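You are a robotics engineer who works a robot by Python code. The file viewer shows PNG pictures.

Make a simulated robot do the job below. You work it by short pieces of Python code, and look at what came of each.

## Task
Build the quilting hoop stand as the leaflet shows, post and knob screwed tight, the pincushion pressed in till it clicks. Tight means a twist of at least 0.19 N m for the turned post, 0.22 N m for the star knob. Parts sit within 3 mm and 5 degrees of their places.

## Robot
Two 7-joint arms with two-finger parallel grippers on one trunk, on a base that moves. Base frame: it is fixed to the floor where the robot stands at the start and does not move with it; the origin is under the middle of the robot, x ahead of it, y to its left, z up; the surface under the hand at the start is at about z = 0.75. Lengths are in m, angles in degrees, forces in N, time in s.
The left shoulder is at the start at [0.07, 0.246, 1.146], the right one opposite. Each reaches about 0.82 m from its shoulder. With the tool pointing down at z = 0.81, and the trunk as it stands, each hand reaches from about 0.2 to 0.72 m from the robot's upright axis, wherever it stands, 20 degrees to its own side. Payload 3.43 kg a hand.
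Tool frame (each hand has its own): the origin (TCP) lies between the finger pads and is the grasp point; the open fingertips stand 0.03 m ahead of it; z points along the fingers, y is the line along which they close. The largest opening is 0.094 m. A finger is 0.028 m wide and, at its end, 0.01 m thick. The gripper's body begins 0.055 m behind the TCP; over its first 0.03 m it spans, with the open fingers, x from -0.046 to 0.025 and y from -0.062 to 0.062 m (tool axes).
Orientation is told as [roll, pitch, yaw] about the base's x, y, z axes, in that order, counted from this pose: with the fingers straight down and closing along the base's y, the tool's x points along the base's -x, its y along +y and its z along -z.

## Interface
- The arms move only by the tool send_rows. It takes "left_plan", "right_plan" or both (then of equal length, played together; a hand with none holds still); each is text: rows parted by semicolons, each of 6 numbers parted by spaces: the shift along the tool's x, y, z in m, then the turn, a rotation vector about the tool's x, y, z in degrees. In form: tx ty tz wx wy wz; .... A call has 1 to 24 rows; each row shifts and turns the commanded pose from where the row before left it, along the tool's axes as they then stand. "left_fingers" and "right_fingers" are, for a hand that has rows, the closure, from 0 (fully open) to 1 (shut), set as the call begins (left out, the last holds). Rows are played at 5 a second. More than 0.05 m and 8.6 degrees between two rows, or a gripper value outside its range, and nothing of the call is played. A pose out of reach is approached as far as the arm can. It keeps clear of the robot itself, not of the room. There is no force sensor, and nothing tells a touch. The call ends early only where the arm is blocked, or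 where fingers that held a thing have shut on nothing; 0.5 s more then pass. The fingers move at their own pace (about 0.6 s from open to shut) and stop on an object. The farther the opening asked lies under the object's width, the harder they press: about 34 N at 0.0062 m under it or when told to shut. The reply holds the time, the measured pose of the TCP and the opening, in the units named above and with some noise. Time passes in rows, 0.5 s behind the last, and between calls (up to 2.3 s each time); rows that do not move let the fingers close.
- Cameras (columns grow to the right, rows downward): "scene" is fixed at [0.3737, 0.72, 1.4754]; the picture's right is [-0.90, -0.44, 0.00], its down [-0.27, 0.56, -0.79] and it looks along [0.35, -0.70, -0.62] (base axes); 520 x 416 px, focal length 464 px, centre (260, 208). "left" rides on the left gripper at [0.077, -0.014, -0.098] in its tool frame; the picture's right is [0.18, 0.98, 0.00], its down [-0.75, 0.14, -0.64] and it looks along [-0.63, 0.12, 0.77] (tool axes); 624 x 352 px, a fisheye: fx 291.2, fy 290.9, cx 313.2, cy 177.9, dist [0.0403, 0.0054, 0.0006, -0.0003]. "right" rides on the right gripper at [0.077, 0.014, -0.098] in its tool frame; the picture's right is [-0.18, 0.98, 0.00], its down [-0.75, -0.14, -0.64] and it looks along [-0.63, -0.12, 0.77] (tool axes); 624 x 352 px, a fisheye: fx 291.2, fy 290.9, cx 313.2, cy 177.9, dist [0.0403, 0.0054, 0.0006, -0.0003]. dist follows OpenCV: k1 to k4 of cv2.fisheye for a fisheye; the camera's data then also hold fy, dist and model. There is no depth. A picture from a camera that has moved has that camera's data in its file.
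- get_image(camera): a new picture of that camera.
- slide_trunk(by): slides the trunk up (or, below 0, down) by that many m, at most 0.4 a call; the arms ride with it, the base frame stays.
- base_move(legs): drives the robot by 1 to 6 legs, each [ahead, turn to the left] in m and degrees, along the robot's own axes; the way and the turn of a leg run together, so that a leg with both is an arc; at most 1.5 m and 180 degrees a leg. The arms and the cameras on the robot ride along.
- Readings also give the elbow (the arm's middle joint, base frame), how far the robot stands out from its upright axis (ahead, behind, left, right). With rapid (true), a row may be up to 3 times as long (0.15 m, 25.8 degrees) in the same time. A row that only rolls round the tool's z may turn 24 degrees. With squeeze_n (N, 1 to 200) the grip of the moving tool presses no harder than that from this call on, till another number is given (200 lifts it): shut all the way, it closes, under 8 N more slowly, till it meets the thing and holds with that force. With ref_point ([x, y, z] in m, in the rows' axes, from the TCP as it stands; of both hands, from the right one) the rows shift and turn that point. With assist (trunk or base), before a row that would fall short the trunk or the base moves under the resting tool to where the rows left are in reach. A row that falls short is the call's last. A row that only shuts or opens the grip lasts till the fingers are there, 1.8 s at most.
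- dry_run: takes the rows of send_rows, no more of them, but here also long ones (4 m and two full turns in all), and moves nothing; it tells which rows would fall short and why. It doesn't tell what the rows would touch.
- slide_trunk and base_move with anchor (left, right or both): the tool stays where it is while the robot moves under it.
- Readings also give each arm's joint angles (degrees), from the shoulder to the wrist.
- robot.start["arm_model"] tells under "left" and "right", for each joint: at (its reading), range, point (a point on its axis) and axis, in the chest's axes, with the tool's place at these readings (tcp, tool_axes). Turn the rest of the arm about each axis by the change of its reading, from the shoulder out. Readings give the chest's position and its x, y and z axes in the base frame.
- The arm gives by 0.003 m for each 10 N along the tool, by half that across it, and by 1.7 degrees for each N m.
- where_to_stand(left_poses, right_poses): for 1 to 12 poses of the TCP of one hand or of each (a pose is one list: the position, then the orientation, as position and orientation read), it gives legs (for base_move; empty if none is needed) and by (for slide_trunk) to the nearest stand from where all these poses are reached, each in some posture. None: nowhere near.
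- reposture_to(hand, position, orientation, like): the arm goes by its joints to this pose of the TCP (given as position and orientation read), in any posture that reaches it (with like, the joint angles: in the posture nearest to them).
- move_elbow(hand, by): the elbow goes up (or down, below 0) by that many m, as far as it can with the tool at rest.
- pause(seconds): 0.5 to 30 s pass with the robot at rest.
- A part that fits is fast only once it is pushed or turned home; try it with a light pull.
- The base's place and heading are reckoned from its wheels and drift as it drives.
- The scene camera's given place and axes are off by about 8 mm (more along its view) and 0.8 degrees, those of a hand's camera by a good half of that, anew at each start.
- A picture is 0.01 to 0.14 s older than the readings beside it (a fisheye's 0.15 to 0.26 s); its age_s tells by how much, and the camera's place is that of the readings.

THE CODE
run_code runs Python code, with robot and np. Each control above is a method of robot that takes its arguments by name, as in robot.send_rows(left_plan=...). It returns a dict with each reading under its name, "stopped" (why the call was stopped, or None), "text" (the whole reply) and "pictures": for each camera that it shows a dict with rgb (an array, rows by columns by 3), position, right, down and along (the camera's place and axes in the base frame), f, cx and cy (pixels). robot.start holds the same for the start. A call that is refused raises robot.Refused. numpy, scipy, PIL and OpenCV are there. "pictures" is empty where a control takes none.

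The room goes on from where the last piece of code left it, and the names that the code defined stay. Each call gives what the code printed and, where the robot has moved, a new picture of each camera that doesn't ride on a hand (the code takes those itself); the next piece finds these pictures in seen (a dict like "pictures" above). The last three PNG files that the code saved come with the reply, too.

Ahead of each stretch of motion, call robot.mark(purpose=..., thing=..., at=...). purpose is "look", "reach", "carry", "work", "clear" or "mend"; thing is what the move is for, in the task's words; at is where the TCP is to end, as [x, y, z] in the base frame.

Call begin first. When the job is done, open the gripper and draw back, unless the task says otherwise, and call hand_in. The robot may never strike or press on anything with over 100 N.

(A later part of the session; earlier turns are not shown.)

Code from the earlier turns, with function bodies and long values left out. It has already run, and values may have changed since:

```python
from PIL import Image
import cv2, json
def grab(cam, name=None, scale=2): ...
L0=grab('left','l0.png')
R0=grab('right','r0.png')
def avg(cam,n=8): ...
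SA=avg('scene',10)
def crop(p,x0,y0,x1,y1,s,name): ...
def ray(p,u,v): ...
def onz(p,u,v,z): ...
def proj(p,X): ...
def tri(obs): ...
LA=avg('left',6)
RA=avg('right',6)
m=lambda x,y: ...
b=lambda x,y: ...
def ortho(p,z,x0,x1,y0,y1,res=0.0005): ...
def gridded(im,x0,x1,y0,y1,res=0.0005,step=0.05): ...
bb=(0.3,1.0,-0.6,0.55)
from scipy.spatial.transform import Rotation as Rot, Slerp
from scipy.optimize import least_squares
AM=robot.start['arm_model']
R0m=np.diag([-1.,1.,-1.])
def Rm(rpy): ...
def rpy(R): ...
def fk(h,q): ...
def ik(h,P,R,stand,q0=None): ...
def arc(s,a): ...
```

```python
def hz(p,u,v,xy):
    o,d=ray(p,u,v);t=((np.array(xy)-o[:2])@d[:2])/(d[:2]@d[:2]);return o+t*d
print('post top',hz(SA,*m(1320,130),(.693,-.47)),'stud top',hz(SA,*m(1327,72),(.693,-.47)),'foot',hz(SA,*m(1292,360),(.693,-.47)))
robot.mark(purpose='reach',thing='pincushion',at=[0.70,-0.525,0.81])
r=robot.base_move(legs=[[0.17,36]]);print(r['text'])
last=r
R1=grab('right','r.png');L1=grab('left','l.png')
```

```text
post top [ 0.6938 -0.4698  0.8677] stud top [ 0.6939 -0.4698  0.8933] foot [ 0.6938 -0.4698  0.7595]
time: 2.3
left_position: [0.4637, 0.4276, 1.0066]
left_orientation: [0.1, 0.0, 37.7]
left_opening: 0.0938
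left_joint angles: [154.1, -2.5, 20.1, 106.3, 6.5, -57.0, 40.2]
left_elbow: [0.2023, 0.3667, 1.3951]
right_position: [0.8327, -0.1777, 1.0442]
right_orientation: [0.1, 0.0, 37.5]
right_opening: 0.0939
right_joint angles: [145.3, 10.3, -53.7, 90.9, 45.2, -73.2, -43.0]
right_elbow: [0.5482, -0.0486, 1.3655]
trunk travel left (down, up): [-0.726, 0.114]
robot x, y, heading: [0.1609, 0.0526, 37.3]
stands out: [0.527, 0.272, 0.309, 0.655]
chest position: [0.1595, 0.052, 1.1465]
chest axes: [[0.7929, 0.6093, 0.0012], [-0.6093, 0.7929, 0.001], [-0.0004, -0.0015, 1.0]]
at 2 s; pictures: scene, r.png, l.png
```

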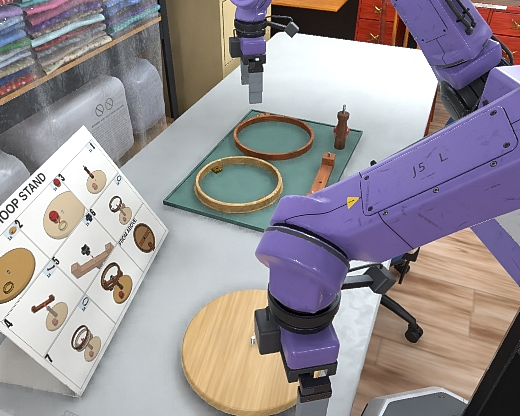

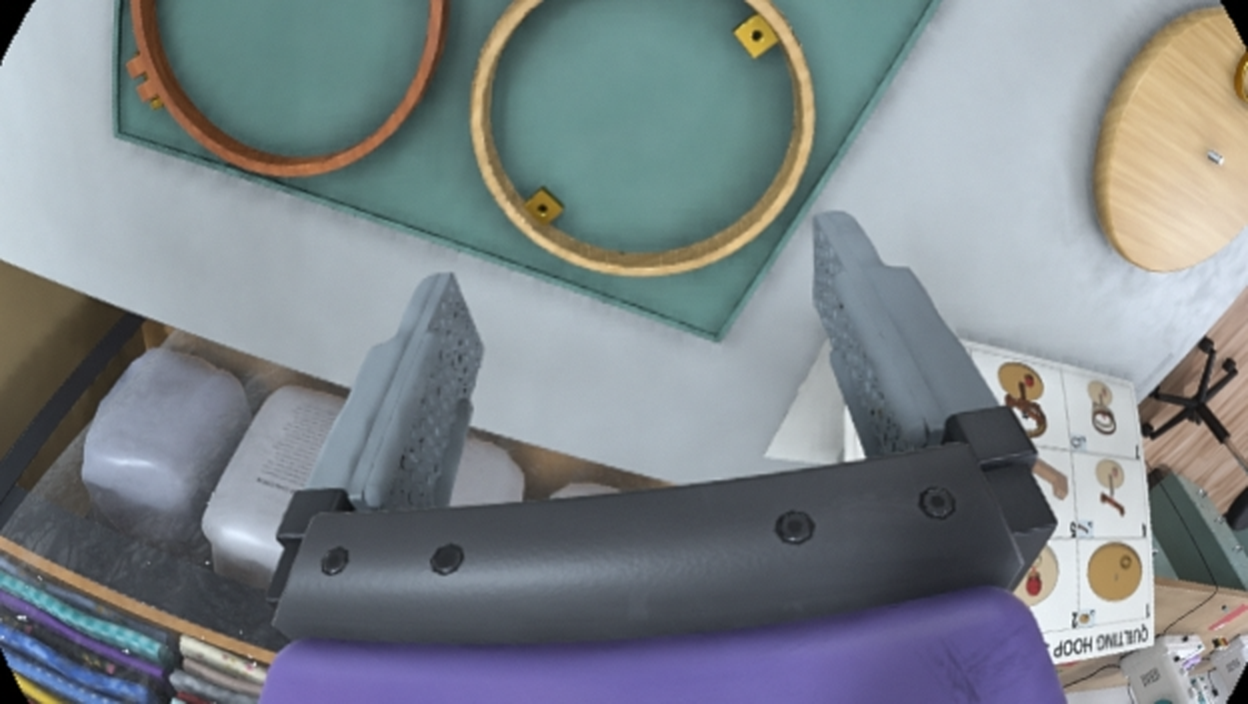

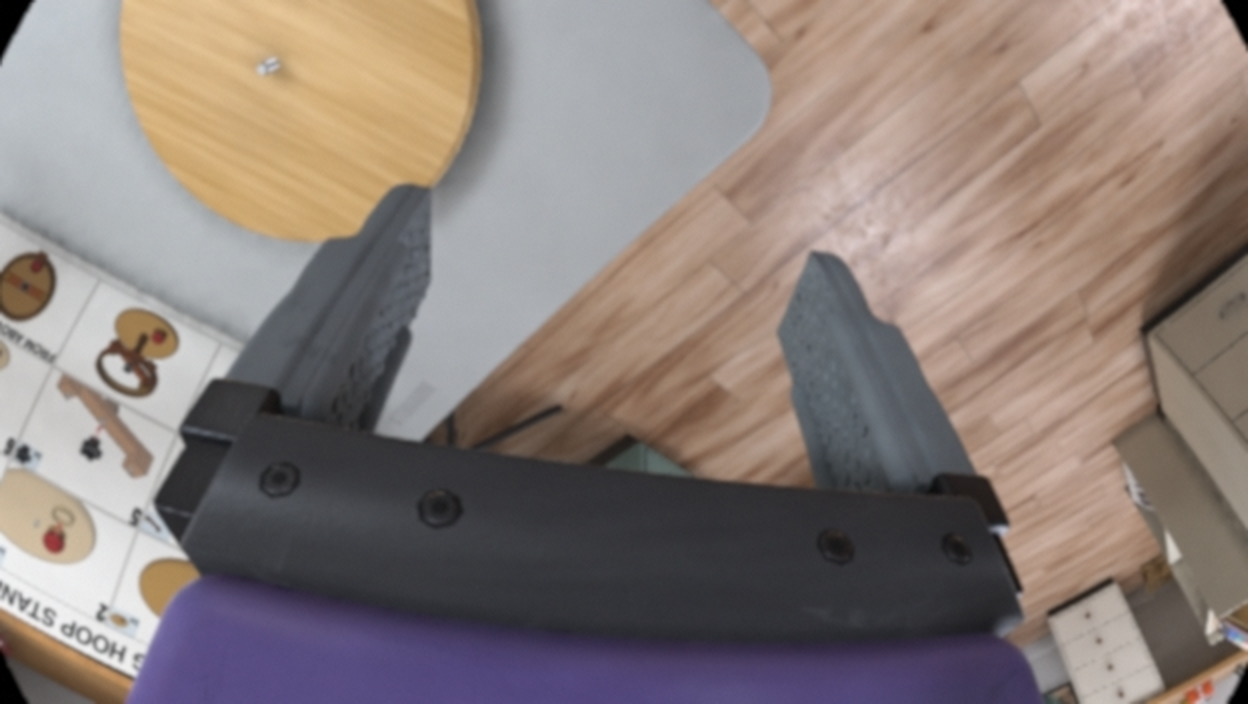

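```python
r=robot.get_image(camera='right');print(r['text']); print(r.keys())
for i in range(4):
    r=robot.get_image(camera='right');p=r['pictures']['right'];print(r.get('right_position'),r.get('right_orientation'),p['position'],p['right'],p['along'])
```

```text
taken
dict_keys(['stopped', 'text', 'taken', 'pictures'])
None None [ 0.7624 -0.2135  1.1415] [-0.453   0.8915  0.0009] [ 0.5716  0.2912 -0.7672]
None None [ 0.7624 -0.2135  1.1415] [-0.453   0.8915  0.0009] [ 0.5716  0.2912 -0.7672]
None None [ 0.7624 -0.2135  1.1415] [-0.453   0.8915  0.0009] [ 0.5716  0.2912 -0.7672]
None None [ 0.7624 -0.2135  1.1415] [-0.453   0.8915  0.0009] [ 0.5716  0.2912 -0.7672]
at 2 s; pictures: none, as the robot has not moved
```

```python
def camR(p):
    M=np.array([p['right'],p['down'],p['along']]).T;U,_,V=np.linalg.svd(M);return U@V
def meas(r,h): return np.array(r[h+'_position'],float),Rm(r[h+'_orientation'])
for p,rr,h in ((R0,robot.start,'right'),(R1,last,'right'),(L0,robot.start,'left'),(L1,last,'left')):
    P,R=meas(rr,h);print(R.T@(p['position']-P),(R.T@camR(p)).T.ravel())
V={}
def snap(name,cam='right',n=5,save=None,scale=2):
    p=avg(cam,n)
    if cam!='scene': p['tcp']=meas(last,cam); p['cmd']=(CMD[cam][0].copy(),CMD[cam][1].copy())
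    V[name]=p
    if save:
        im=Image.fromarray(p['rgb']); im.resize((int(im.width*scale),int(im.height*scale)),Image.LANCZOS).save(save)
    return p
CMD={h:meas(last,h) for h in('left','right')}
snap('r1');snap('l1','left')
def rows_from(poses,start):
    P,R=start;out=[]
    for p,r in poses:
        out.append(np.r_[R.T@(p-P),Rot.from_matrix(R.T@r).as_rotvec(degrees=True)]);P,R=p,r
    return '; '.join(' '.join('%.5f'%x for x in o) for o in out)
def path(h,wps,vmax=0.04,wmax=8.3,n=None,ease=True,start=None):
    """wps: list of (pos, rpy with unwrapped yaw). corners are rounded"""
    P,R=CMD[h] if start is None else start
    e0=rpy(R); 
    if h in YAW and start is None: e0[2]+=360*round((YAW[h]-e0[2])/360)
    pts=np.array([np.r_[P,e0]]+[np.r_[p,e] for p,e in wps],float)
    def cost(a,b): return max(np.linalg.norm(a[:3]-b[:3])/vmax,np.linalg.norm(a[3:]-b[3:])/wmax)
    dense=[pts[0]]
    for i in range(1,len(pts)-1):
        la=np.linalg.norm(pts[i,:3]-pts[i-1,:3]);lb=np.linalg.norm(pts[i+1,:3]-pts[i,:3]);rad=min(0.04,0.4*la,0.4*lb)
        a=pts[i]+(pts[i-1]-pts[i])*rad/max(la,1e-9);c=pts[i]+(pts[i+1]-pts[i])*rad/max(lb,1e-9)
        for t in np.linspace(0,1,9): dense.append((1-t)**2*a+2*t*(1-t)*pts[i]+t*t*c)
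    dense.append(pts[-1]);dense=np.array(dense)
    s=np.r_[0,np.cumsum([cost(a,b)+1e-9 for a,b in zip(dense[:-1],dense[1:])])]
    def w(n):
        x=np.ones(n)
        if ease and n>=3: x[0]=x[-1]=0.5
        return x
    if n is None:
        n=1
        while w(n).sum()<s[-1]: n+=1
    ss=np.cumsum(w(n))/w(n).sum()*s[-1]
    Q=np.array([np.interp(ss,s,dense[:,k]) for k in range(6)]).T
    return [(q[:3],Rm(q[3:])) for q in Q],Q[-1,5]
YAW={}
def show(r,h='right'):
    P,R=meas(r,h);print('t',r['time'],h,'pos',P,'ori',r[h+'_orientation'],'open',r[h+'_opening'],'q',r[h+'_joint angles'],'| cmd',CMD[h][0],rpy(CMD[h][1]).round(1),'err mm',((P-CMD[h][0])*1000).round(1),'stopped',r['stopped'])
def play(right=None,left=None,rf=None,lf=None,dry=False,**kw):
    global last
    pl={h:x for h,x in(('right',right),('left',left)) if x is not None}
    N=len(next(iter(pl.values()))[0]);nc=int(np.ceil(N/24));ch=int(np.ceil(N/nc))
    st={h:CMD[h] for h in pl}
    if dry:
        k=nc
        a={h+'_plan':rows_from(pl[h][0][::-1][::k][::-1],st[h]) for h in pl};print(N,robot.dry_run(**a)['text']);return
    for i in range(0,N,ch):
        a={h+'_plan':rows_from(pl[h][0][i:i+ch],CMD[h]) for h in pl}
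        if i==0:
            if rf is not None:a['right_fingers']=rf
            if lf is not None:a['left_fingers']=lf
        r=robot.send_rows(**a,**kw);last=r
        for h in pl: CMD[h]=pl[h][0][min(i+ch,N)-1];YAW[h]=pl[h][1]
        if r['stopped']: print(r['text']);break
    for h in pl: show(r,h)
    return r
pr=path('right',[((0.725,-0.50,0.97),(0,0,-110))])
pl_=path('left',[((0.31,0.41,0.95),(0,-30,-20))],n=len(pr[0]))
print(Rm((0,-30,-20))[:,2])
play(pr,pl_,dry=True)
ST=(0.1595,0.052,37.5,1.146)
print(ik('left',(0.31,0.41,0.95),Rm((0,-30,-20)),ST))
print(ik('left',(0.31,0.41,0.90),Rm((0,-15,0)),ST))
print(ik('right',(0.70,-0.525,0.81),Rm((0,0,-110)),ST))
```

```text
[ 0.0779  0.0154 -0.0975] [-0.1831  0.9831 -0.0013 -0.7528 -0.141  -0.643  -0.6323 -0.1168  0.7659]
[ 0.0776  0.0146 -0.0973] [-0.1833  0.9831  0.0008 -0.754  -0.1401 -0.6417 -0.6307 -0.1183  0.7669]
[ 0.0775 -0.0144 -0.0997] [ 0.1829  0.9831 -0.001  -0.7526  0.1394 -0.6436 -0.6326  0.1184  0.7654]
[ 0.0788 -0.0138 -0.0991] [ 0.1827  0.9832 -0.0004 -0.754   0.1399 -0.6418 -0.6309  0.1175  0.7669]
[ 0.4698 -0.171  -0.866 ]
19 left hand would fall short: row 14, 15, 16, 17, 18, 19 (row 14: joint 1, 4 at its end (1 is at the shoulder); short by 0.006 m and 2.0 degrees; the last pose is in reach with the trunk moved by 0.1 m; with assist the robot looks for a place from which the rows are in reach)
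(array([ 158.6942,  -20.    ,  -11.7844,  141.    ,  100.4483,  -57.7277, -120.7702]), np.float64(40.40776998866418), array([0.2221, 0.2931, 1.3909]))
(array([ 156.5208,  -20.    ,    2.3202,  141.    ,   93.5566,  -27.9279, -102.031 ]), np.float64(25.580873161506613), array([0.2332, 0.293 , 1.3834]))
(array([122.8889,  65.2943, -66.5098,  64.4359,  62.9367, -61.1384,  52.8789]), np.float64(0.0005332225968018576), array([ 0.601 , -0.2653,  1.1885]))
at 2 s; pictures: scene
```

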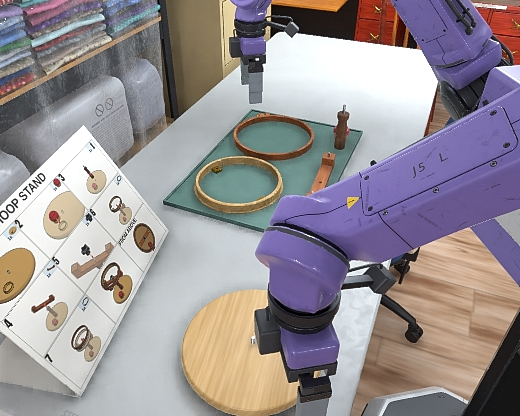

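```python
pr=path('right',[((0.72,-0.51,0.97),(0,0,-110))])
pl_=path('left',[((0.34,0.45,0.93),(0,-15,-10))],n=len(pr[0]))
t=robot.dry_run(right_plan=rows_from(pr[0],CMD['right']),left_plan=rows_from(pl_[0],CMD['left']))['text'];print(t)
if 'would fall short' not in t:
    robot.mark(purpose='reach',thing='pincushion',at=[0.70,-0.525,0.81])
    play(pr,pl_)
    snap('r2',save='r.png');snap('l2','left',save='l.png')
    print(last['text'])
```

```text
every row is in reach
t 6.7 right pos [ 0.72   -0.5077  0.9712] ori [-0.1, 0.1, -109.9] open 0.0939 q [137.9, 48.0, -87.8, 71.7, 67.3, -79.2, 60.6] | cmd [ 0.72 -0.51  0.97] [   0.    0. -110.] err mm [0.  2.3 1.2] stopped None
t 6.7 left pos [0.3396 0.4518 0.9284] ori [-0.1, -15.0, -10.1] open 0.0938 q [159.0, 21.2, 6.1, 137.6, -35.3, -18.6, -8.7] | cmd [0.34 0.45 0.93] [  0. -15. -10.] err mm [-0.4  1.8 -1.6] stopped None
time: 6.7
left_position: [0.3396, 0.4518, 0.9284]
left_orientation: [-0.1, -15.0, -10.1]
left_opening: 0.0938
left_joint angles: [159.0, 21.2, 6.1, 137.6, -35.3, -18.6, -8.7]
left_elbow: [0.1016, 0.4458, 1.3873]
right_position: [0.72, -0.5077, 0.9712]
right_orientation: [-0.1, 0.1, -109.9]
right_opening: 0.0939
right_joint angles: [137.9, 48.0, -87.8, 71.7, 67.3, -79.2, 60.6]
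right_elbow: [0.6011, -0.2174, 1.2698]
left joints allow a turn about the tool's z of: [200.0, -270.0]
right joints allow a turn about the tool's z of: [110.0, -240.0]
trunk travel left (down, up): [-0.726, 0.114]
robot x, y, heading: [0.1607, 0.0524, 37.4]
stands out: [0.441, 0.272, 0.413, 0.847]
chest position: [0.1596, 0.0534, 1.1463]
chest axes: [[0.7922, 0.6103, -0.0001], [-0.6103, 0.7922, 0.0002], [0.0002, -0.0001, 1.0]]
at 7 s; pictures: scene, r.png, l.png
```

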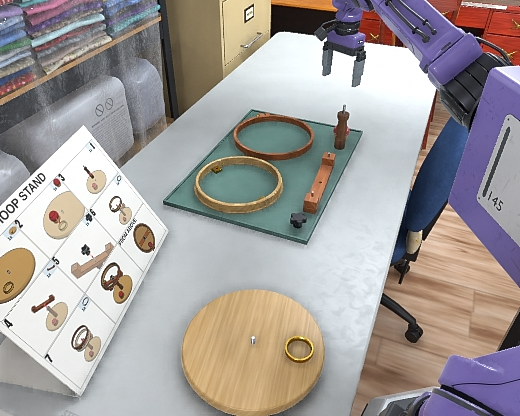

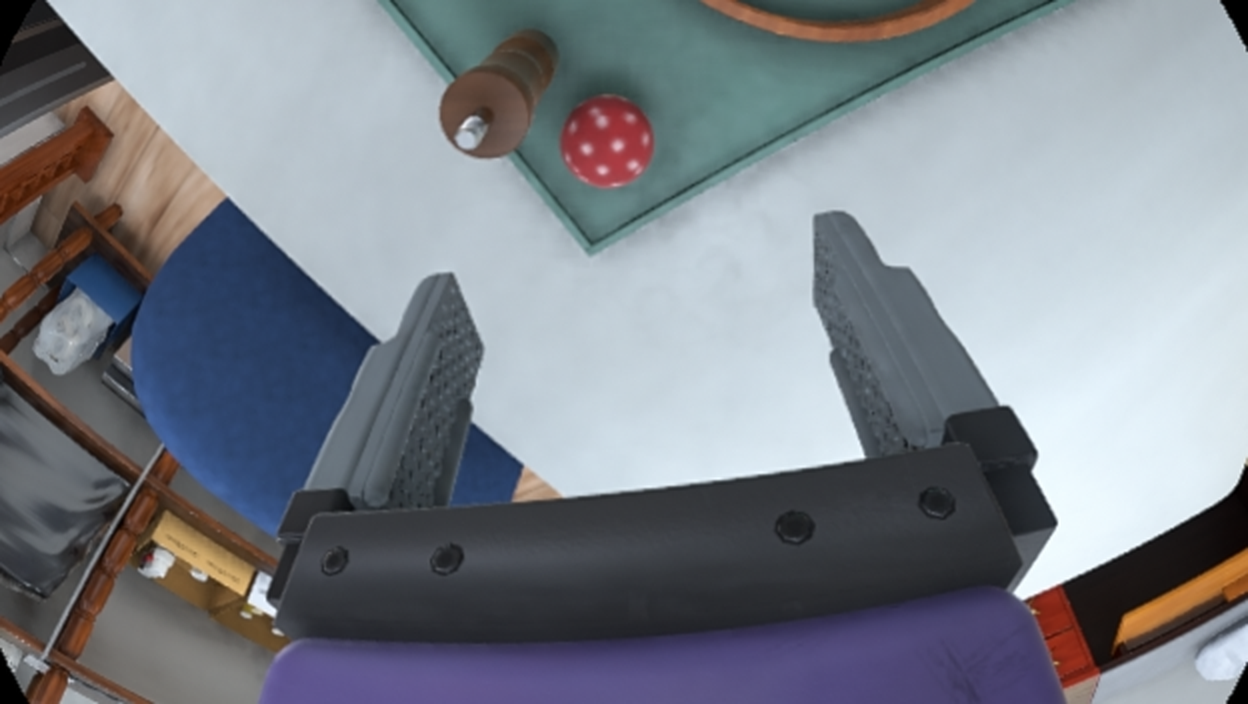

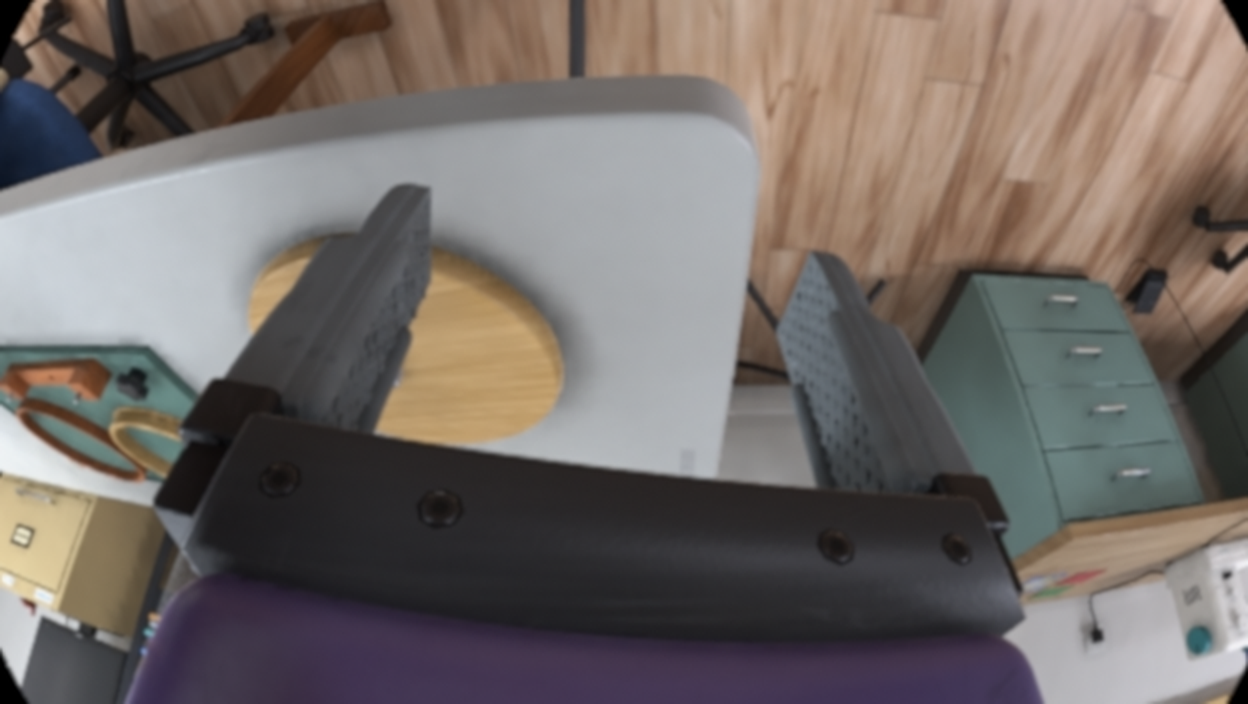

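```python
def rays(p,uv): return np.array([ray(p,u,v)[1] for u,v in uv])
from scipy import ndimage as ndi
def ballfit(p,u0,v0,r0):
    im=p['rgb'].astype(float);s=(im[...,0]-im[...,1])/(im.sum(-1)+1)
    pts=[]
    for a in np.radians(np.arange(0,360,6)):
        rr=np.arange(r0*0.75,r0*1.25,0.1);val=ndi.map_coordinates(s,[v0+rr*np.sin(a),u0+rr*np.cos(a)],order=1)
        g=ndi.gaussian_filter1d(val,8,order=1);k=np.argmin(g);pts.append((u0+rr[k]*np.cos(a),v0+rr[k]*np.sin(a)))
    D=rays(p,pts)
    def f(x): return np.arccos(np.clip(D@ray(p,x[0],x[1])[1],-1,1))*291-x[2]
    s_=least_squares(f,[u0,v0,r0],loss='cauchy',f_scale=0.3);return s_.x
b2=ballfit(V['r2'],304,70.5,23);b0=ballfit(RA,382.5,204,13);print(b2,b0)
X,e=tri([(V['r2'],*b2[:2]),(RA,*b0[:2])]);print(X,e,[np.linalg.norm(X-p['position'])*np.sin(bb_[2]/291) for p,bb_ in((V['r2'],b2),(RA,b0))])
print('corner',tri([(V['r2'],590/2,254/2),(RA,330+78/5,120+300/5)]))
print('stud top',tri([(V['r2'],467/2,137/2),(SA,*m(1327,72))]))
print('post top',onz(V['r2'],486/2,111/2,.868),onz(V['r2'],439/2,111/2,.868),onz(V['r2'],533/2,111/2,.868),'foot',onz(V['r2'],531/2,57/2,.755))
crop(V['r2'],200,0,350,135,8,'r.png')
S=avg('scene');crop(S,300,0,400,160,7,'s.png')
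for h in('left','right'):
    P,R=meas(last,h);p=V[h[0]+'2'];print(R.T@(p['position']-P),(R.T@camR(p)).T.ravel())
```

```text
[303.1071  70.647   22.4545] [382.6923 204.7861  11.8039]
[ 0.6991 -0.521   0.78  ] [0.0002, 0.0002] [np.float64(0.02346429099510903), np.float64(0.02146180502458977)]
corner (array([ 0.6481, -0.5822,  0.7582]), [0.0016, 0.0016])
stud top (array([ 0.6903, -0.4636,  0.8976]), [0.0021, 0.0021])
post top [ 0.6877 -0.4647  0.868 ] [ 0.6735 -0.455   0.868 ] [ 0.7016 -0.4738  0.868 ] foot [ 0.6854 -0.4668  0.755 ]
[ 0.0768 -0.0162 -0.0982] [ 0.1844  0.9828 -0.0006 -0.7536  0.141  -0.642  -0.631   0.1188  0.7667]
[ 0.0757  0.0135 -0.0964] [-0.1832  0.9831 -0.0006 -0.7519 -0.1406 -0.6441 -0.6333 -0.1176  0.7649]
at 7 s; pictures: r.png, s.png
```

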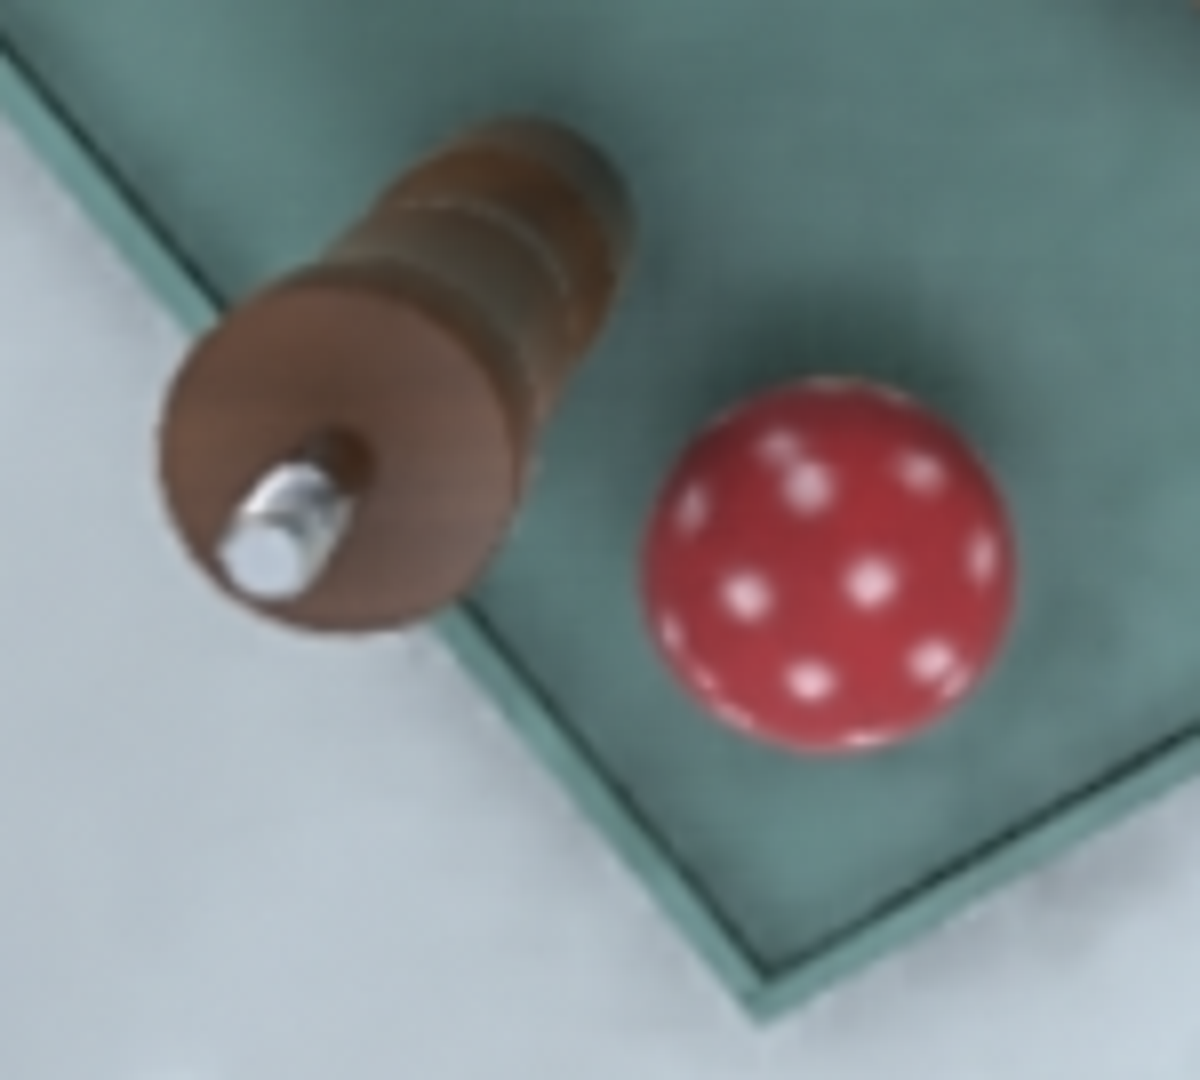

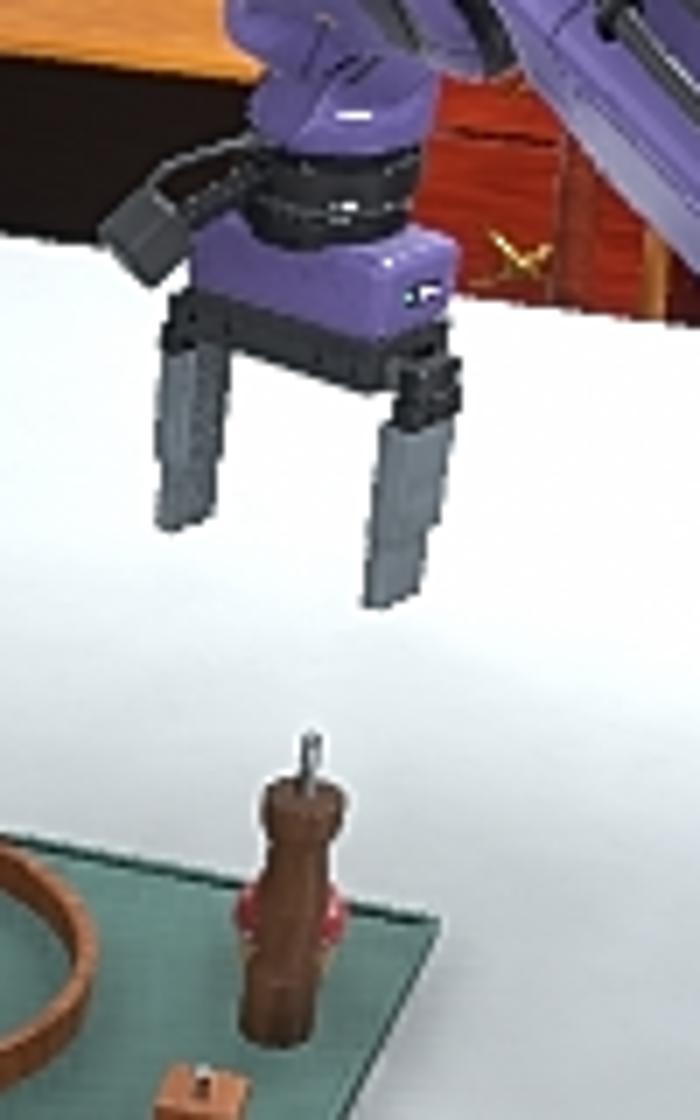

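```python
MN_t=np.array([0.077,0.014,-0.098]);M_=np.array([[-0.1832,0.9831,-0.0004],[-0.7529,-0.1406,-0.6429],[-0.6321,-0.1176,0.7659]]).T;U,_,Vt=np.linalg.svd(M_);MN_R=U@Vt
HE=np.zeros(6)
def toolcam(he=None):
    he=HE if he is None else he
    R=Rot.from_rotvec(he[3:]).as_matrix()@MN_R
    p={k:R0[k] for k in('f','fy','cx','cy','dist','model')};p.update(position=MN_t+he[:3],right=R[:,0],down=R[:,1],along=R[:,2]);return p
def tcp_of(p):
    R=camR(p)@MN_R.T;return np.array(p['position'])-R@MN_t,R
def cal(p,he=None):
    P,R=tcp_of(p);c=toolcam(he);q=dict(p);q['position']=P+R@c['position']
    for k in('right','down','along'):q[k]=R@c[k]
    return q
def zoom(p,box,s,pts=None,name=None,gamma=1.0,ticks=10):
    x0,y0,x1,y1=box;a=p['rgb']
    if gamma!=1:a=(255*(a/255.)**gamma).astype(np.uint8)
    im=np.array(Image.fromarray(a).crop(box).resize(((x1-x0)*s,(y1-y0)*s),Image.BICUBIC))
    if ticks:
        for u in range(int(np.ceil(x0/ticks))*ticks,x1,ticks):
            c=int((u-x0+.5)*s);cv2.line(im,(c,0),(c,6),(255,255,0),1);cv2.putText(im,str(u),(c-12,18),0,0.4,(255,255,0),1)
        for v in range(int(np.ceil(y0/ticks))*ticks,y1,ticks):
            c=int((v-y0+.5)*s);cv2.line(im,(0,c),(6,c),(255,255,0),1);cv2.putText(im,str(v),(8,c+4),0,0.4,(255,255,0),1)
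    if pts is not None:
        for u,v in np.reshape(pts,(-1,2)):
            if abs(u)<5000 and abs(v)<5000: cv2.circle(im,(int((u-x0+.5)*s),int((v-y0+.5)*s)),1,(0,255,255),-1)
    if name:Image.fromarray(im).save(name)
    return im
FP=np.array([[sx*.014,sy*.047,z] for sy in(-1,1) for sx in(1,-1) for z in(.03,0,-.03)])
uv=proj(toolcam(),FP);print(uv)
zoom(V['r2'],(140,120,260,300),6,uv,'a.png');zoom(V['r2'],(380,90,500,280),6,uv,'b.png')
print(tcp_of(V['r2'])[0],rpy(tcp_of(V['r2'])[1]))
```

```text
[[219.6967 127.242 ]
 [202.5913 161.9415]
 [180.1245 211.6215]
 [237.2185 168.7834]
 [225.5729 206.352 ]
 [211.375  256.2644]
 [403.7828  96.5488]
 [422.6867 127.5963]
 [449.2726 175.0381]
 [404.3144 143.732 ]
 [419.8683 179.7842]
 [439.6418 229.7605]]
[ 0.7191 -0.5089  0.9697] [  -0.1021    0.0119 -109.8992]
at 7 s; pictures: a.png, b.png
```

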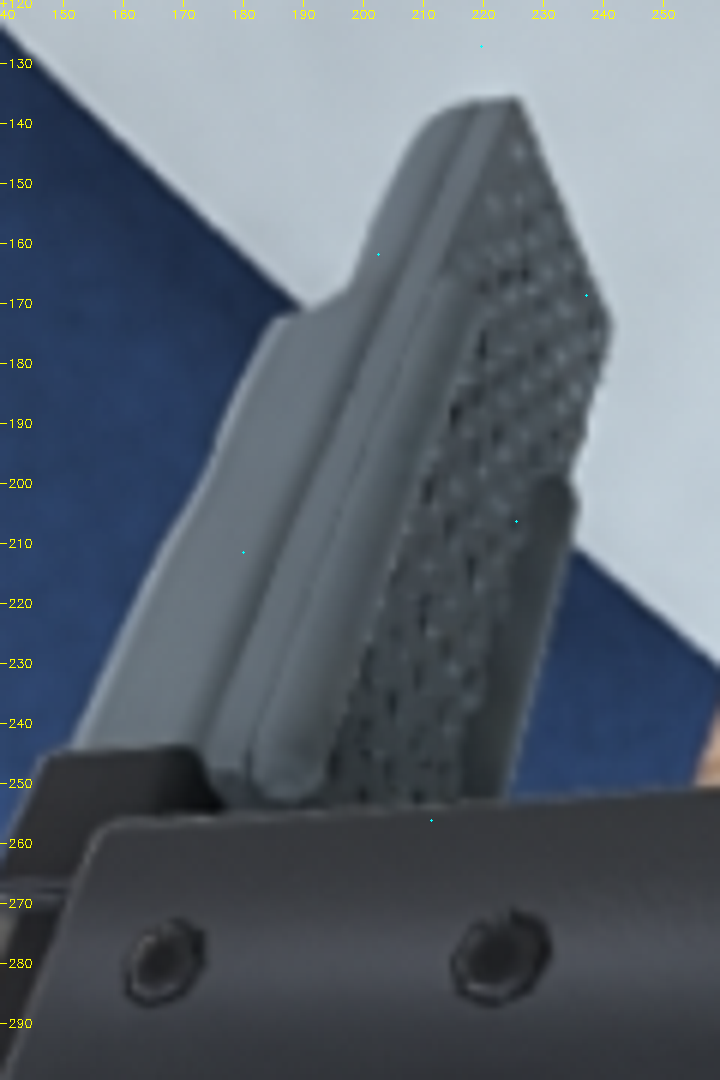

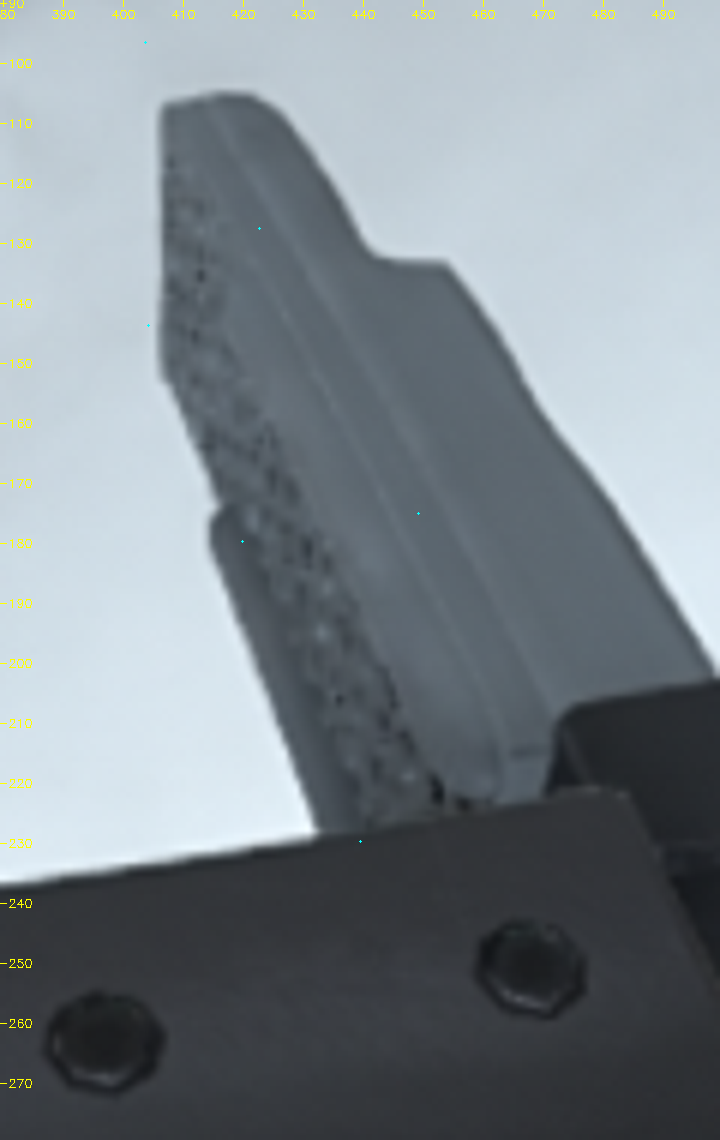

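```python
V['r0']=RA;V['s']=SA
OBS=[('r2','ball',*b2[:2]),('r0','ball',*b0[:2]),
('r2','mc_nr',200+765/8-.5,1000/8-.5),('r0','mc_nr',330+80/5-.5,120+305/5-.5),('s','mc_nr',300+436/7-.5,920/7-.5),
('r2','pstud',200+262/8-.5,556/8-.5),('s','pstud',*m(1327,72)),
('r0','mc_nl',330+1342/5-.5,120+75/5-.5),('s','mc_nl',*m(1061,1022)),
('r1','mc_fl',717/2-.5,337/2-.5),('s','mc_fl',*m(62,740)),
('r1','mc_fr',117/2-.5,134/2-.5),('s','mc_fr',*m(677,100)),
('r1','tab_f',542.5/2-.5,208.5/2-.5),('s','tab_f',*m(434,514)),
('r1','bstud',1219/2-.5,161/2-.5),('s','bstud',*b(581,401)),
('r0','yhole',330+935/5-.5,120+242/5-.5),('s','yhole',*m(1157,610)),
('r0','ypinL',330+1175/5-.5,120+239/5-.5),('s','ypinL',*m(1103,680))]
def moved(p,x,about=None):
    R=Rot.from_rotvec(x[3:]).as_matrix();q=dict(p);c=np.array(p['position']) if about is None else about
    q['position']=c+R@(np.array(p['position'])-c)+x[:3]
    for k in('right','down','along'):q[k]=R@np.array(p[k])
    return q
FOBS=np.array([(225.5,135.7),(241.7,173),(406.3,106.5),(406,151),(166.5,279.8),(222.7,279),(396.8,263),(467.8,250.8)])
TOBS=[] # (world point name, view, tool point) ties
def bundle(verbose=True):
    global HE,PT,DV,SC
    names=sorted({o[1] for o in OBS});views=sorted({o[0] for o in OBS})
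    X0=np.array([tri([(V[o[0]],o[2],o[3]) for o in OBS if o[1]==n])[0] for n in names])
    def unpack(x): return x[:6],x[6:12],dict(zip(views,x[12:12+6*len(views)].reshape(-1,6))),dict(zip(names,x[12+6*len(views):].reshape(-1,3)))
    g0=np.array([.013,.03,.025,-.063,.035,.02]);gs=np.array([.001,.001,.002,.005,.02,.02])
    def f(x):
        he,g,dv,pt=unpack(x)
        cams={v:moved(V[v] if v=='s' else cal(V[v],he),dv[v]) for v in views}
        res=[(proj(cams[o[0]],pt[o[1]])-o[2:4])/(o[4] if len(o)>4 else 0.7) for o in OBS]
        F=np.array([[g[0],-.047,g[1]],[-g[0],-.047,g[1]],[g[0],.047,g[1]],[-g[0],.047,g[1]],[g[2],-g[4],g[3]],[g[2],-g[5],g[3]],[g[2],g[5],g[3]],[g[2],g[4],g[3]]])
        res.append(((proj(toolcam(he),F)-FOBS)/0.7).ravel())
        res+=[he/np.r_[[.003]*3,[.005]*3],(g-g0)/gs]
        for v in views:
            sg={'s':np.r_[[.008]*3,[.012]*3],'r0':[.004,.004,.0007,.001,.001,.008],'r1':np.r_[[.001]*3,[.0015]*3]}.get(v,np.r_[[.0004]*3,[.001]*3])
            res.append(dv[v]/sg)
        return np.concatenate(res)
    s=least_squares(f,np.r_[HE,g0,np.zeros(6*len(views)),X0.ravel()],x_scale=0.001,loss='soft_l1',f_scale=2)
    HE,g,DV,PT=unpack(s.x);C=np.linalg.inv(s.jac.T@s.jac);sd=np.sqrt(np.diag(C))
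    SC=moved(V['s'],DV['s'])
    print('HE mm',HE[:3]*1000,'deg',np.degrees(HE[3:]),'sd',sd[:3]*1000,np.degrees(sd[3:6]),'g',g,'cost',s.cost)
    if verbose:
        for i,n in enumerate(names):
            if not n.startswith('_'): print(n,PT[n],(sd[12+6*len(views)+3*i:][:3]*1000).round(1),[(o[0],s.fun[2*j:2*j+2].round(1).tolist()) for j,o in enumerate(OBS) if o[1]==n])
        print('fing',s.fun[2*len(OBS):][:16].round(1))
        print({v:(DV[v][:3]*1000).round(1).tolist()+np.degrees(DV[v][3:]).round(2).tolist() for v in views})
def C(v): 
    p=cal(V[v]);return moved(p,DV[v]) if v in DV else p
bundle()
```

```text
HE mm [ 5.3128 -1.4279 -0.2796] deg [ 0.0278 -0.0602 -0.1915] sd [0.7188 0.5051 1.0997] [0.1387 0.268  0.1689] g [ 0.0134  0.0299  0.0236 -0.0621  0.039   0.0214] cost 5.687221025560426
ball [ 0.6986 -0.5177  0.7752] [1.  1.3 4. ] [('r2', [-0.0, -0.0]), ('r0', [-0.0, 0.0])]
bstud [0.5993 0.2751 0.7803] [2.7 3.8 3.6] [('r1', [-0.1, 0.1]), ('s', [0.1, 0.0])]
mc_fl [ 0.9963 -0.0099  0.7513] [2.9 2.4 4.8] [('r1', [-0.1, 0.5]), ('s', [0.6, 0.4])]
mc_fr [ 1.0256 -0.5553  0.7549] [ 7.2 11.1 10.9] [('r1', [0.0, -0.0]), ('s', [-0.1, -0.0])]
mc_nl [ 0.6172 -0.0284  0.7545] [2.4 3.1 3.3] [('r0', [0.1, -0.4]), ('s', [-0.3, -0.3])]
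mc_nr [ 0.6488 -0.5792  0.7519] [1.4 1.7 4. ] [('r2', [-0.0, 0.1]), ('r0', [0.0, 0.1]), ('s', [-0.2, 0.3])]
pstud [ 0.683  -0.4609  0.8863] [1.6 0.8 3.8] [('r2', [0.0, -0.1]), ('s', [0.4, -0.1])]
tab_f [ 0.9481 -0.1897  0.758 ] [2.7 1.8 5.4] [('r1', [0.1, -0.4]), ('s', [-0.7, -0.4])]
yhole [ 0.6653 -0.2455  0.7649] [2.1 2.2 3.4] [('r0', [0.0, -0.1]), ('s', [-0.1, -0.1])]
ypinL [ 0.6526 -0.1513  0.7984] [2.1 2.6 3.2] [('r0', [-0.0, 0.3]), ('s', [0.2, 0.3])]
fing [ 0.3 -0.4  0.   1.3  0.   0.3  0.3 -1.3  0.   0.2 -0.2 -0.  -0.2 -0.  -0.  -0.1]
{'r0': [-0.8, 0.5, 0.0, -0.0, 0.0, 0.31], 'r1': [0.0, 0.0, 0.0, 0.01, -0.0, -0.02], 'r2': [0.0, -0.0, -0.0, -0.0, 0.0, -0.0], 's': [-3.9, -1.4, -3.1, 0.29, 0.37, -0.02]}
at 7 s; pictures: none, as the robot has not moved
```

```python
cl=lambda w:float(1-w/0.094)
robot.mark(purpose='reach',thing='pincushion',at=[0.699,-0.518,0.80])
play(path('right',[((0.699,-0.519,0.855),(0,0,-100))]),rf=cl(0.072))
p=snap('r3',save='r.png');print(tcp_of(p)[0],rpy(tcp_of(p)[1]))
print(proj(C('r3'),PT['ball']),proj(C('r3'),PT['mc_nr']))
S=avg('scene');crop(S,290,40,390,160,8,'s.png')
```

```text
t 8.0 right pos [ 0.7002 -0.5172  0.8551] ori [-0.1, -0.2, -99.9] open 0.0722 q [130.0, 59.0, -75.7, 70.6, 65.0, -64.4, 42.2] | cmd [ 0.699 -0.519  0.855] [   0.    0. -100.] err mm [1.2 1.8 0.1] stopped None
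[ 0.6982 -0.518   0.8552] [ -0.0174  -0.0944 -99.9906]
[317.3133 100.5651] [287.5528 167.4993]
at 8 s; pictures: scene, r.png, s.png
```

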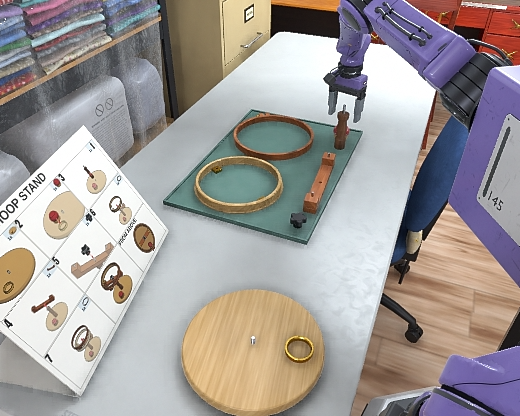

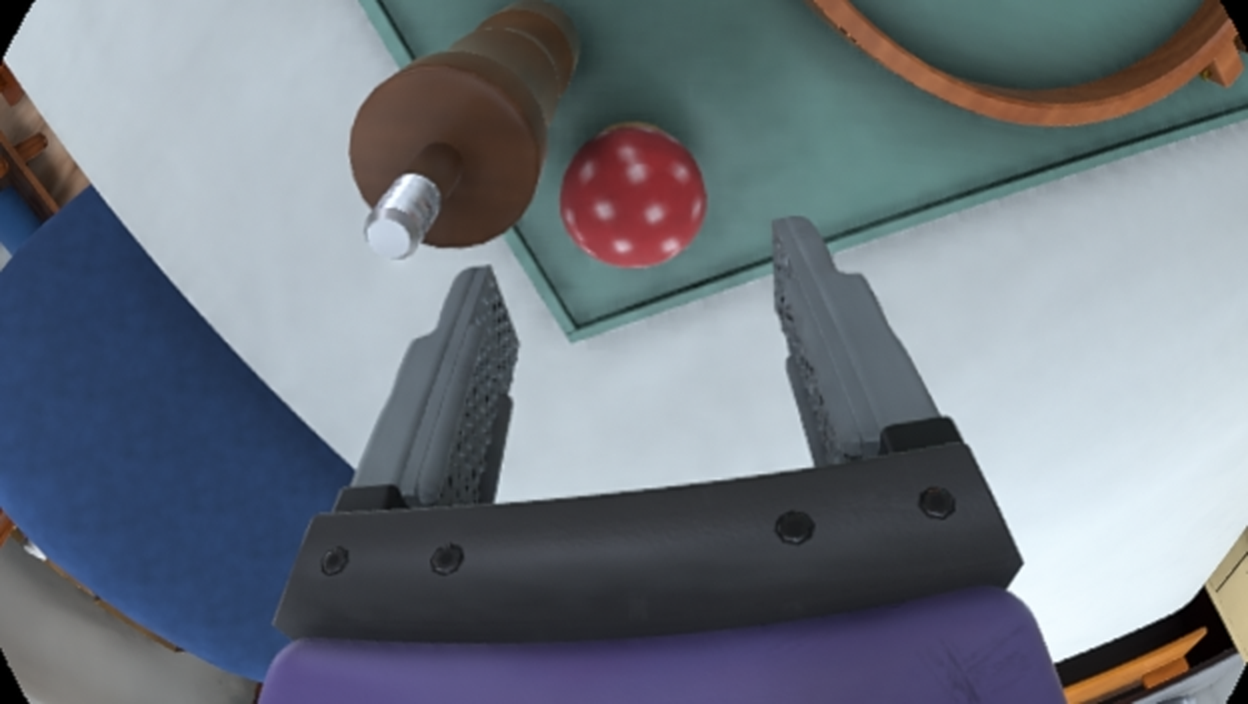

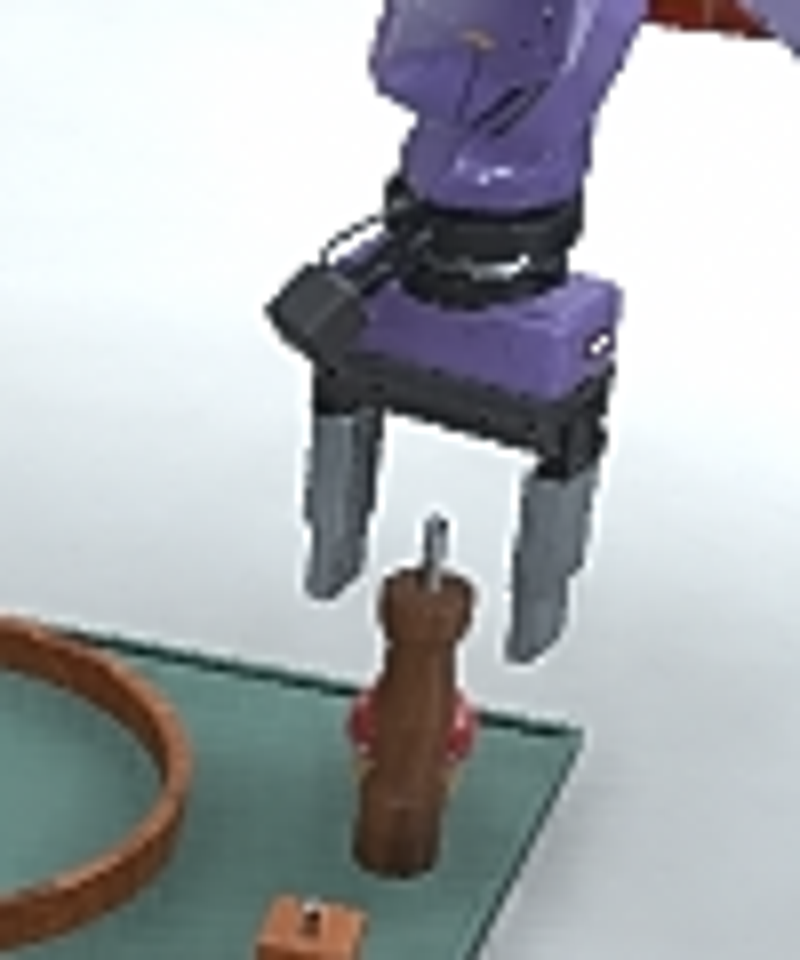

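```python
def circ(c,r,a): return np.array(c)+r*np.stack([np.cos(a),np.sin(a),0*a],-1)
def edgepts(p,uv,nrm,w=4,sig=0.7):
    im=p['rgb'].astype(float);t=np.arange(-w-2,w+2.01,0.1);out=[];st=[]
    for (u,v),n in zip(uv,nrm):
        if not(2<u<im.shape[1]-3 and 2<v<im.shape[0]-3): continue
        val=np.array([ndi.map_coordinates(im[...,k],[v+t*n[1],u+t*n[0]],order=1,mode='nearest') for k in range(3)])
        g=np.linalg.norm(ndi.gaussian_filter1d(val,sig*10,order=1,axis=1),axis=0)*10;g[np.abs(t)>w]=0
        k=np.argmax(g)
        if abs(t[k])>w-0.15: continue
        out.append((u+t[k]*n[0],v+t[k]*n[1]));st.append(g[k])
    return np.array(out).reshape(-1,2),np.array(st)
def circ_edges(p,c,r,arcs=((0,360),),w=4,step=5,thr=4):
    a=np.radians(np.concatenate([np.arange(x,y,step) for x,y in arcs]));uv=proj(p,circ(c,r,a));t=proj(p,circ(c,r,a+1e-3))-uv;t/=np.linalg.norm(t,axis=1)[:,None]
    e,s=edgepts(p,uv,np.c_[t[:,1],-t[:,0]],w);return e[s>thr]
def circ_res(o,D,c,r):
    t=(c[2]-o[2])/D[:,2];X=o+D*t[:,None];d=X[:,:2]-c[:2];n=np.linalg.norm(d,axis=1)
    rad=np.c_[d/n[:,None],0*n];tan=np.c_[-rad[:,1],rad[:,0],0*n];nn=np.cross(D,tan);nn/=np.linalg.norm(nn,axis=1)[:,None]
    return (n-r)*np.abs((nn*rad).sum(1))/t*291
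def circfit(ps,c,r,arcs=None,w=4,fix='',step=5,thr=4,it=3):
    c=np.array(c,float);arcs=arcs or [((0,360),)]*len(ps);x=np.r_[c,r];free=[i for i,k in enumerate('xyzr') if k not in fix]
    for k in range(it):
        E=[circ_edges(p,x[:3],x[3],a,w if k==0 else min(w,2),step,thr) for p,a in zip(ps,arcs)];Ds=[rays(p,e) for p,e in zip(ps,E)]
        def f(y):
            z=x.copy();z[free]=y;return np.concatenate([circ_res(np.array(p['position']),D,z[:3],z[3]) for p,D in zip(ps,Ds) if len(D)])
        s=least_squares(f,x[free],loss='cauchy',f_scale=0.4,x_scale=0.001);x[free]=s.x
    print('circle',x,'n',len(s.fun),'med',np.median(np.abs(s.fun)).round(2));return x,E
b3=ballfit(V['r3'],316.5,97.5,36);print(b3)
d2,d3=1/np.sin(b2[2]/291),1/np.sin(b3[2]/291)
o2,u2=ray(C('r2'),*b2[:2]);o3,u3=ray(C('r3'),*b3[:2]);rr=(o2[2]-o3[2])/(d3*u3[2]-d2*u2[2]);print('ball by size',rr,o2+u2*d2*rr,o3+u3*d3*rr)
OBS+=[('r3','ball',*b3[:2]),('r3','mc_nr',573/2-.5,336/2-.5),('r3','pstud',389/2-.5,238/2-.5)]
bundle()
x,E=circfit([C('r2'),C('r3')],onz(C('r3'),222,77,.865),.017,w=6)
zoom(V['r3'],(165,0,365,180),6,E[1],'a.png')
```

```text
[316.0005  99.1661  35.4041]
ball by size 0.02403755243939071 [ 0.6983 -0.5182  0.7735] [ 0.6979 -0.5172  0.7735]
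HE mm [ 5.2226 -1.3256 -0.2794] deg [ 0.0604 -0.032  -0.1705] sd [0.5977 0.4914 1.0702] [0.1326 0.1957 0.1652] g [ 0.0134  0.03    0.0233 -0.0619  0.0391  0.0215] cost 6.891933221854042
ball [ 0.6982 -0.5172  0.7744] [0.7 1.2 2.9] [('r2', [-0.3, -0.7]), ('r0', [0.0, -0.3]), ('r3', [0.2, 0.5])]
bstud [0.5993 0.2753 0.7796] [2.5 3.6 3.3] [('r1', [-0.0, 0.1]), ('s', [0.1, 0.0])]
mc_fl [ 0.9966 -0.01    0.7507] [2.8 2.3 4.3] [('r1', [-0.1, 0.5]), ('s', [0.6, 0.4])]
mc_fr [ 1.0259 -0.5562  0.7544] [6.6 9.6 9.3] [('r1', [0.0, -0.1]), ('s', [-0.1, -0.0])]
mc_nl [ 0.6169 -0.0284  0.7542] [2.2 2.8 2.9] [('r0', [0.1, -0.4]), ('s', [-0.3, -0.3])]
mc_nr [ 0.648  -0.5788  0.7521] [1.1 1.6 2.7] [('r2', [-0.6, 0.3]), ('r0', [0.1, 0.1]), ('s', [-0.1, 0.5]), ('r3', [0.4, -0.0])]
pstud [ 0.6831 -0.4608  0.8872] [1.2 0.7 2.3] [('r2', [0.1, 0.2]), ('s', [0.2, -0.4]), ('r3', [-0.0, -0.1])]
tab_f [ 0.9483 -0.1899  0.7575] [2.6 1.7 4.7] [('r1', [0.1, -0.4]), ('s', [-0.7, -0.4])]
yhole [ 0.6648 -0.2453  0.7649] [2.  2.1 2.8] [('r0', [-0.0, 0.0]), ('s', [0.0, 0.0])]
ypinL [ 0.6522 -0.1512  0.7983] [2.  2.4 2.6] [('r0', [-0.0, 0.4]), ('s', [0.3, 0.4])]
fing [ 0.2 -0.4  0.   1.3  0.   0.3  0.3 -1.3  0.   0.1 -0.2 -0.1 -0.2  0.   0.  -0.1]
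{'r0': [-1.2, 1.3, -0.0, 0.0, 0.0, 0.29], 'r1': [-0.0, -0.0, 0.0, 0.01, -0.0, -0.01], 'r2': [-0.1, 0.1, 0.0, 0.01, 0.02, -0.01], 'r3': [0.2, -0.1, -0.0, -0.01, -0.01, 0.01], 's': [-3.9, -0.1, -2.4, 0.27, 0.42, -0.03]}
circle [ 0.6829 -0.4609  0.8604  0.017 ] n 128 med 0.4
at 8 s; pictures: a.png
```

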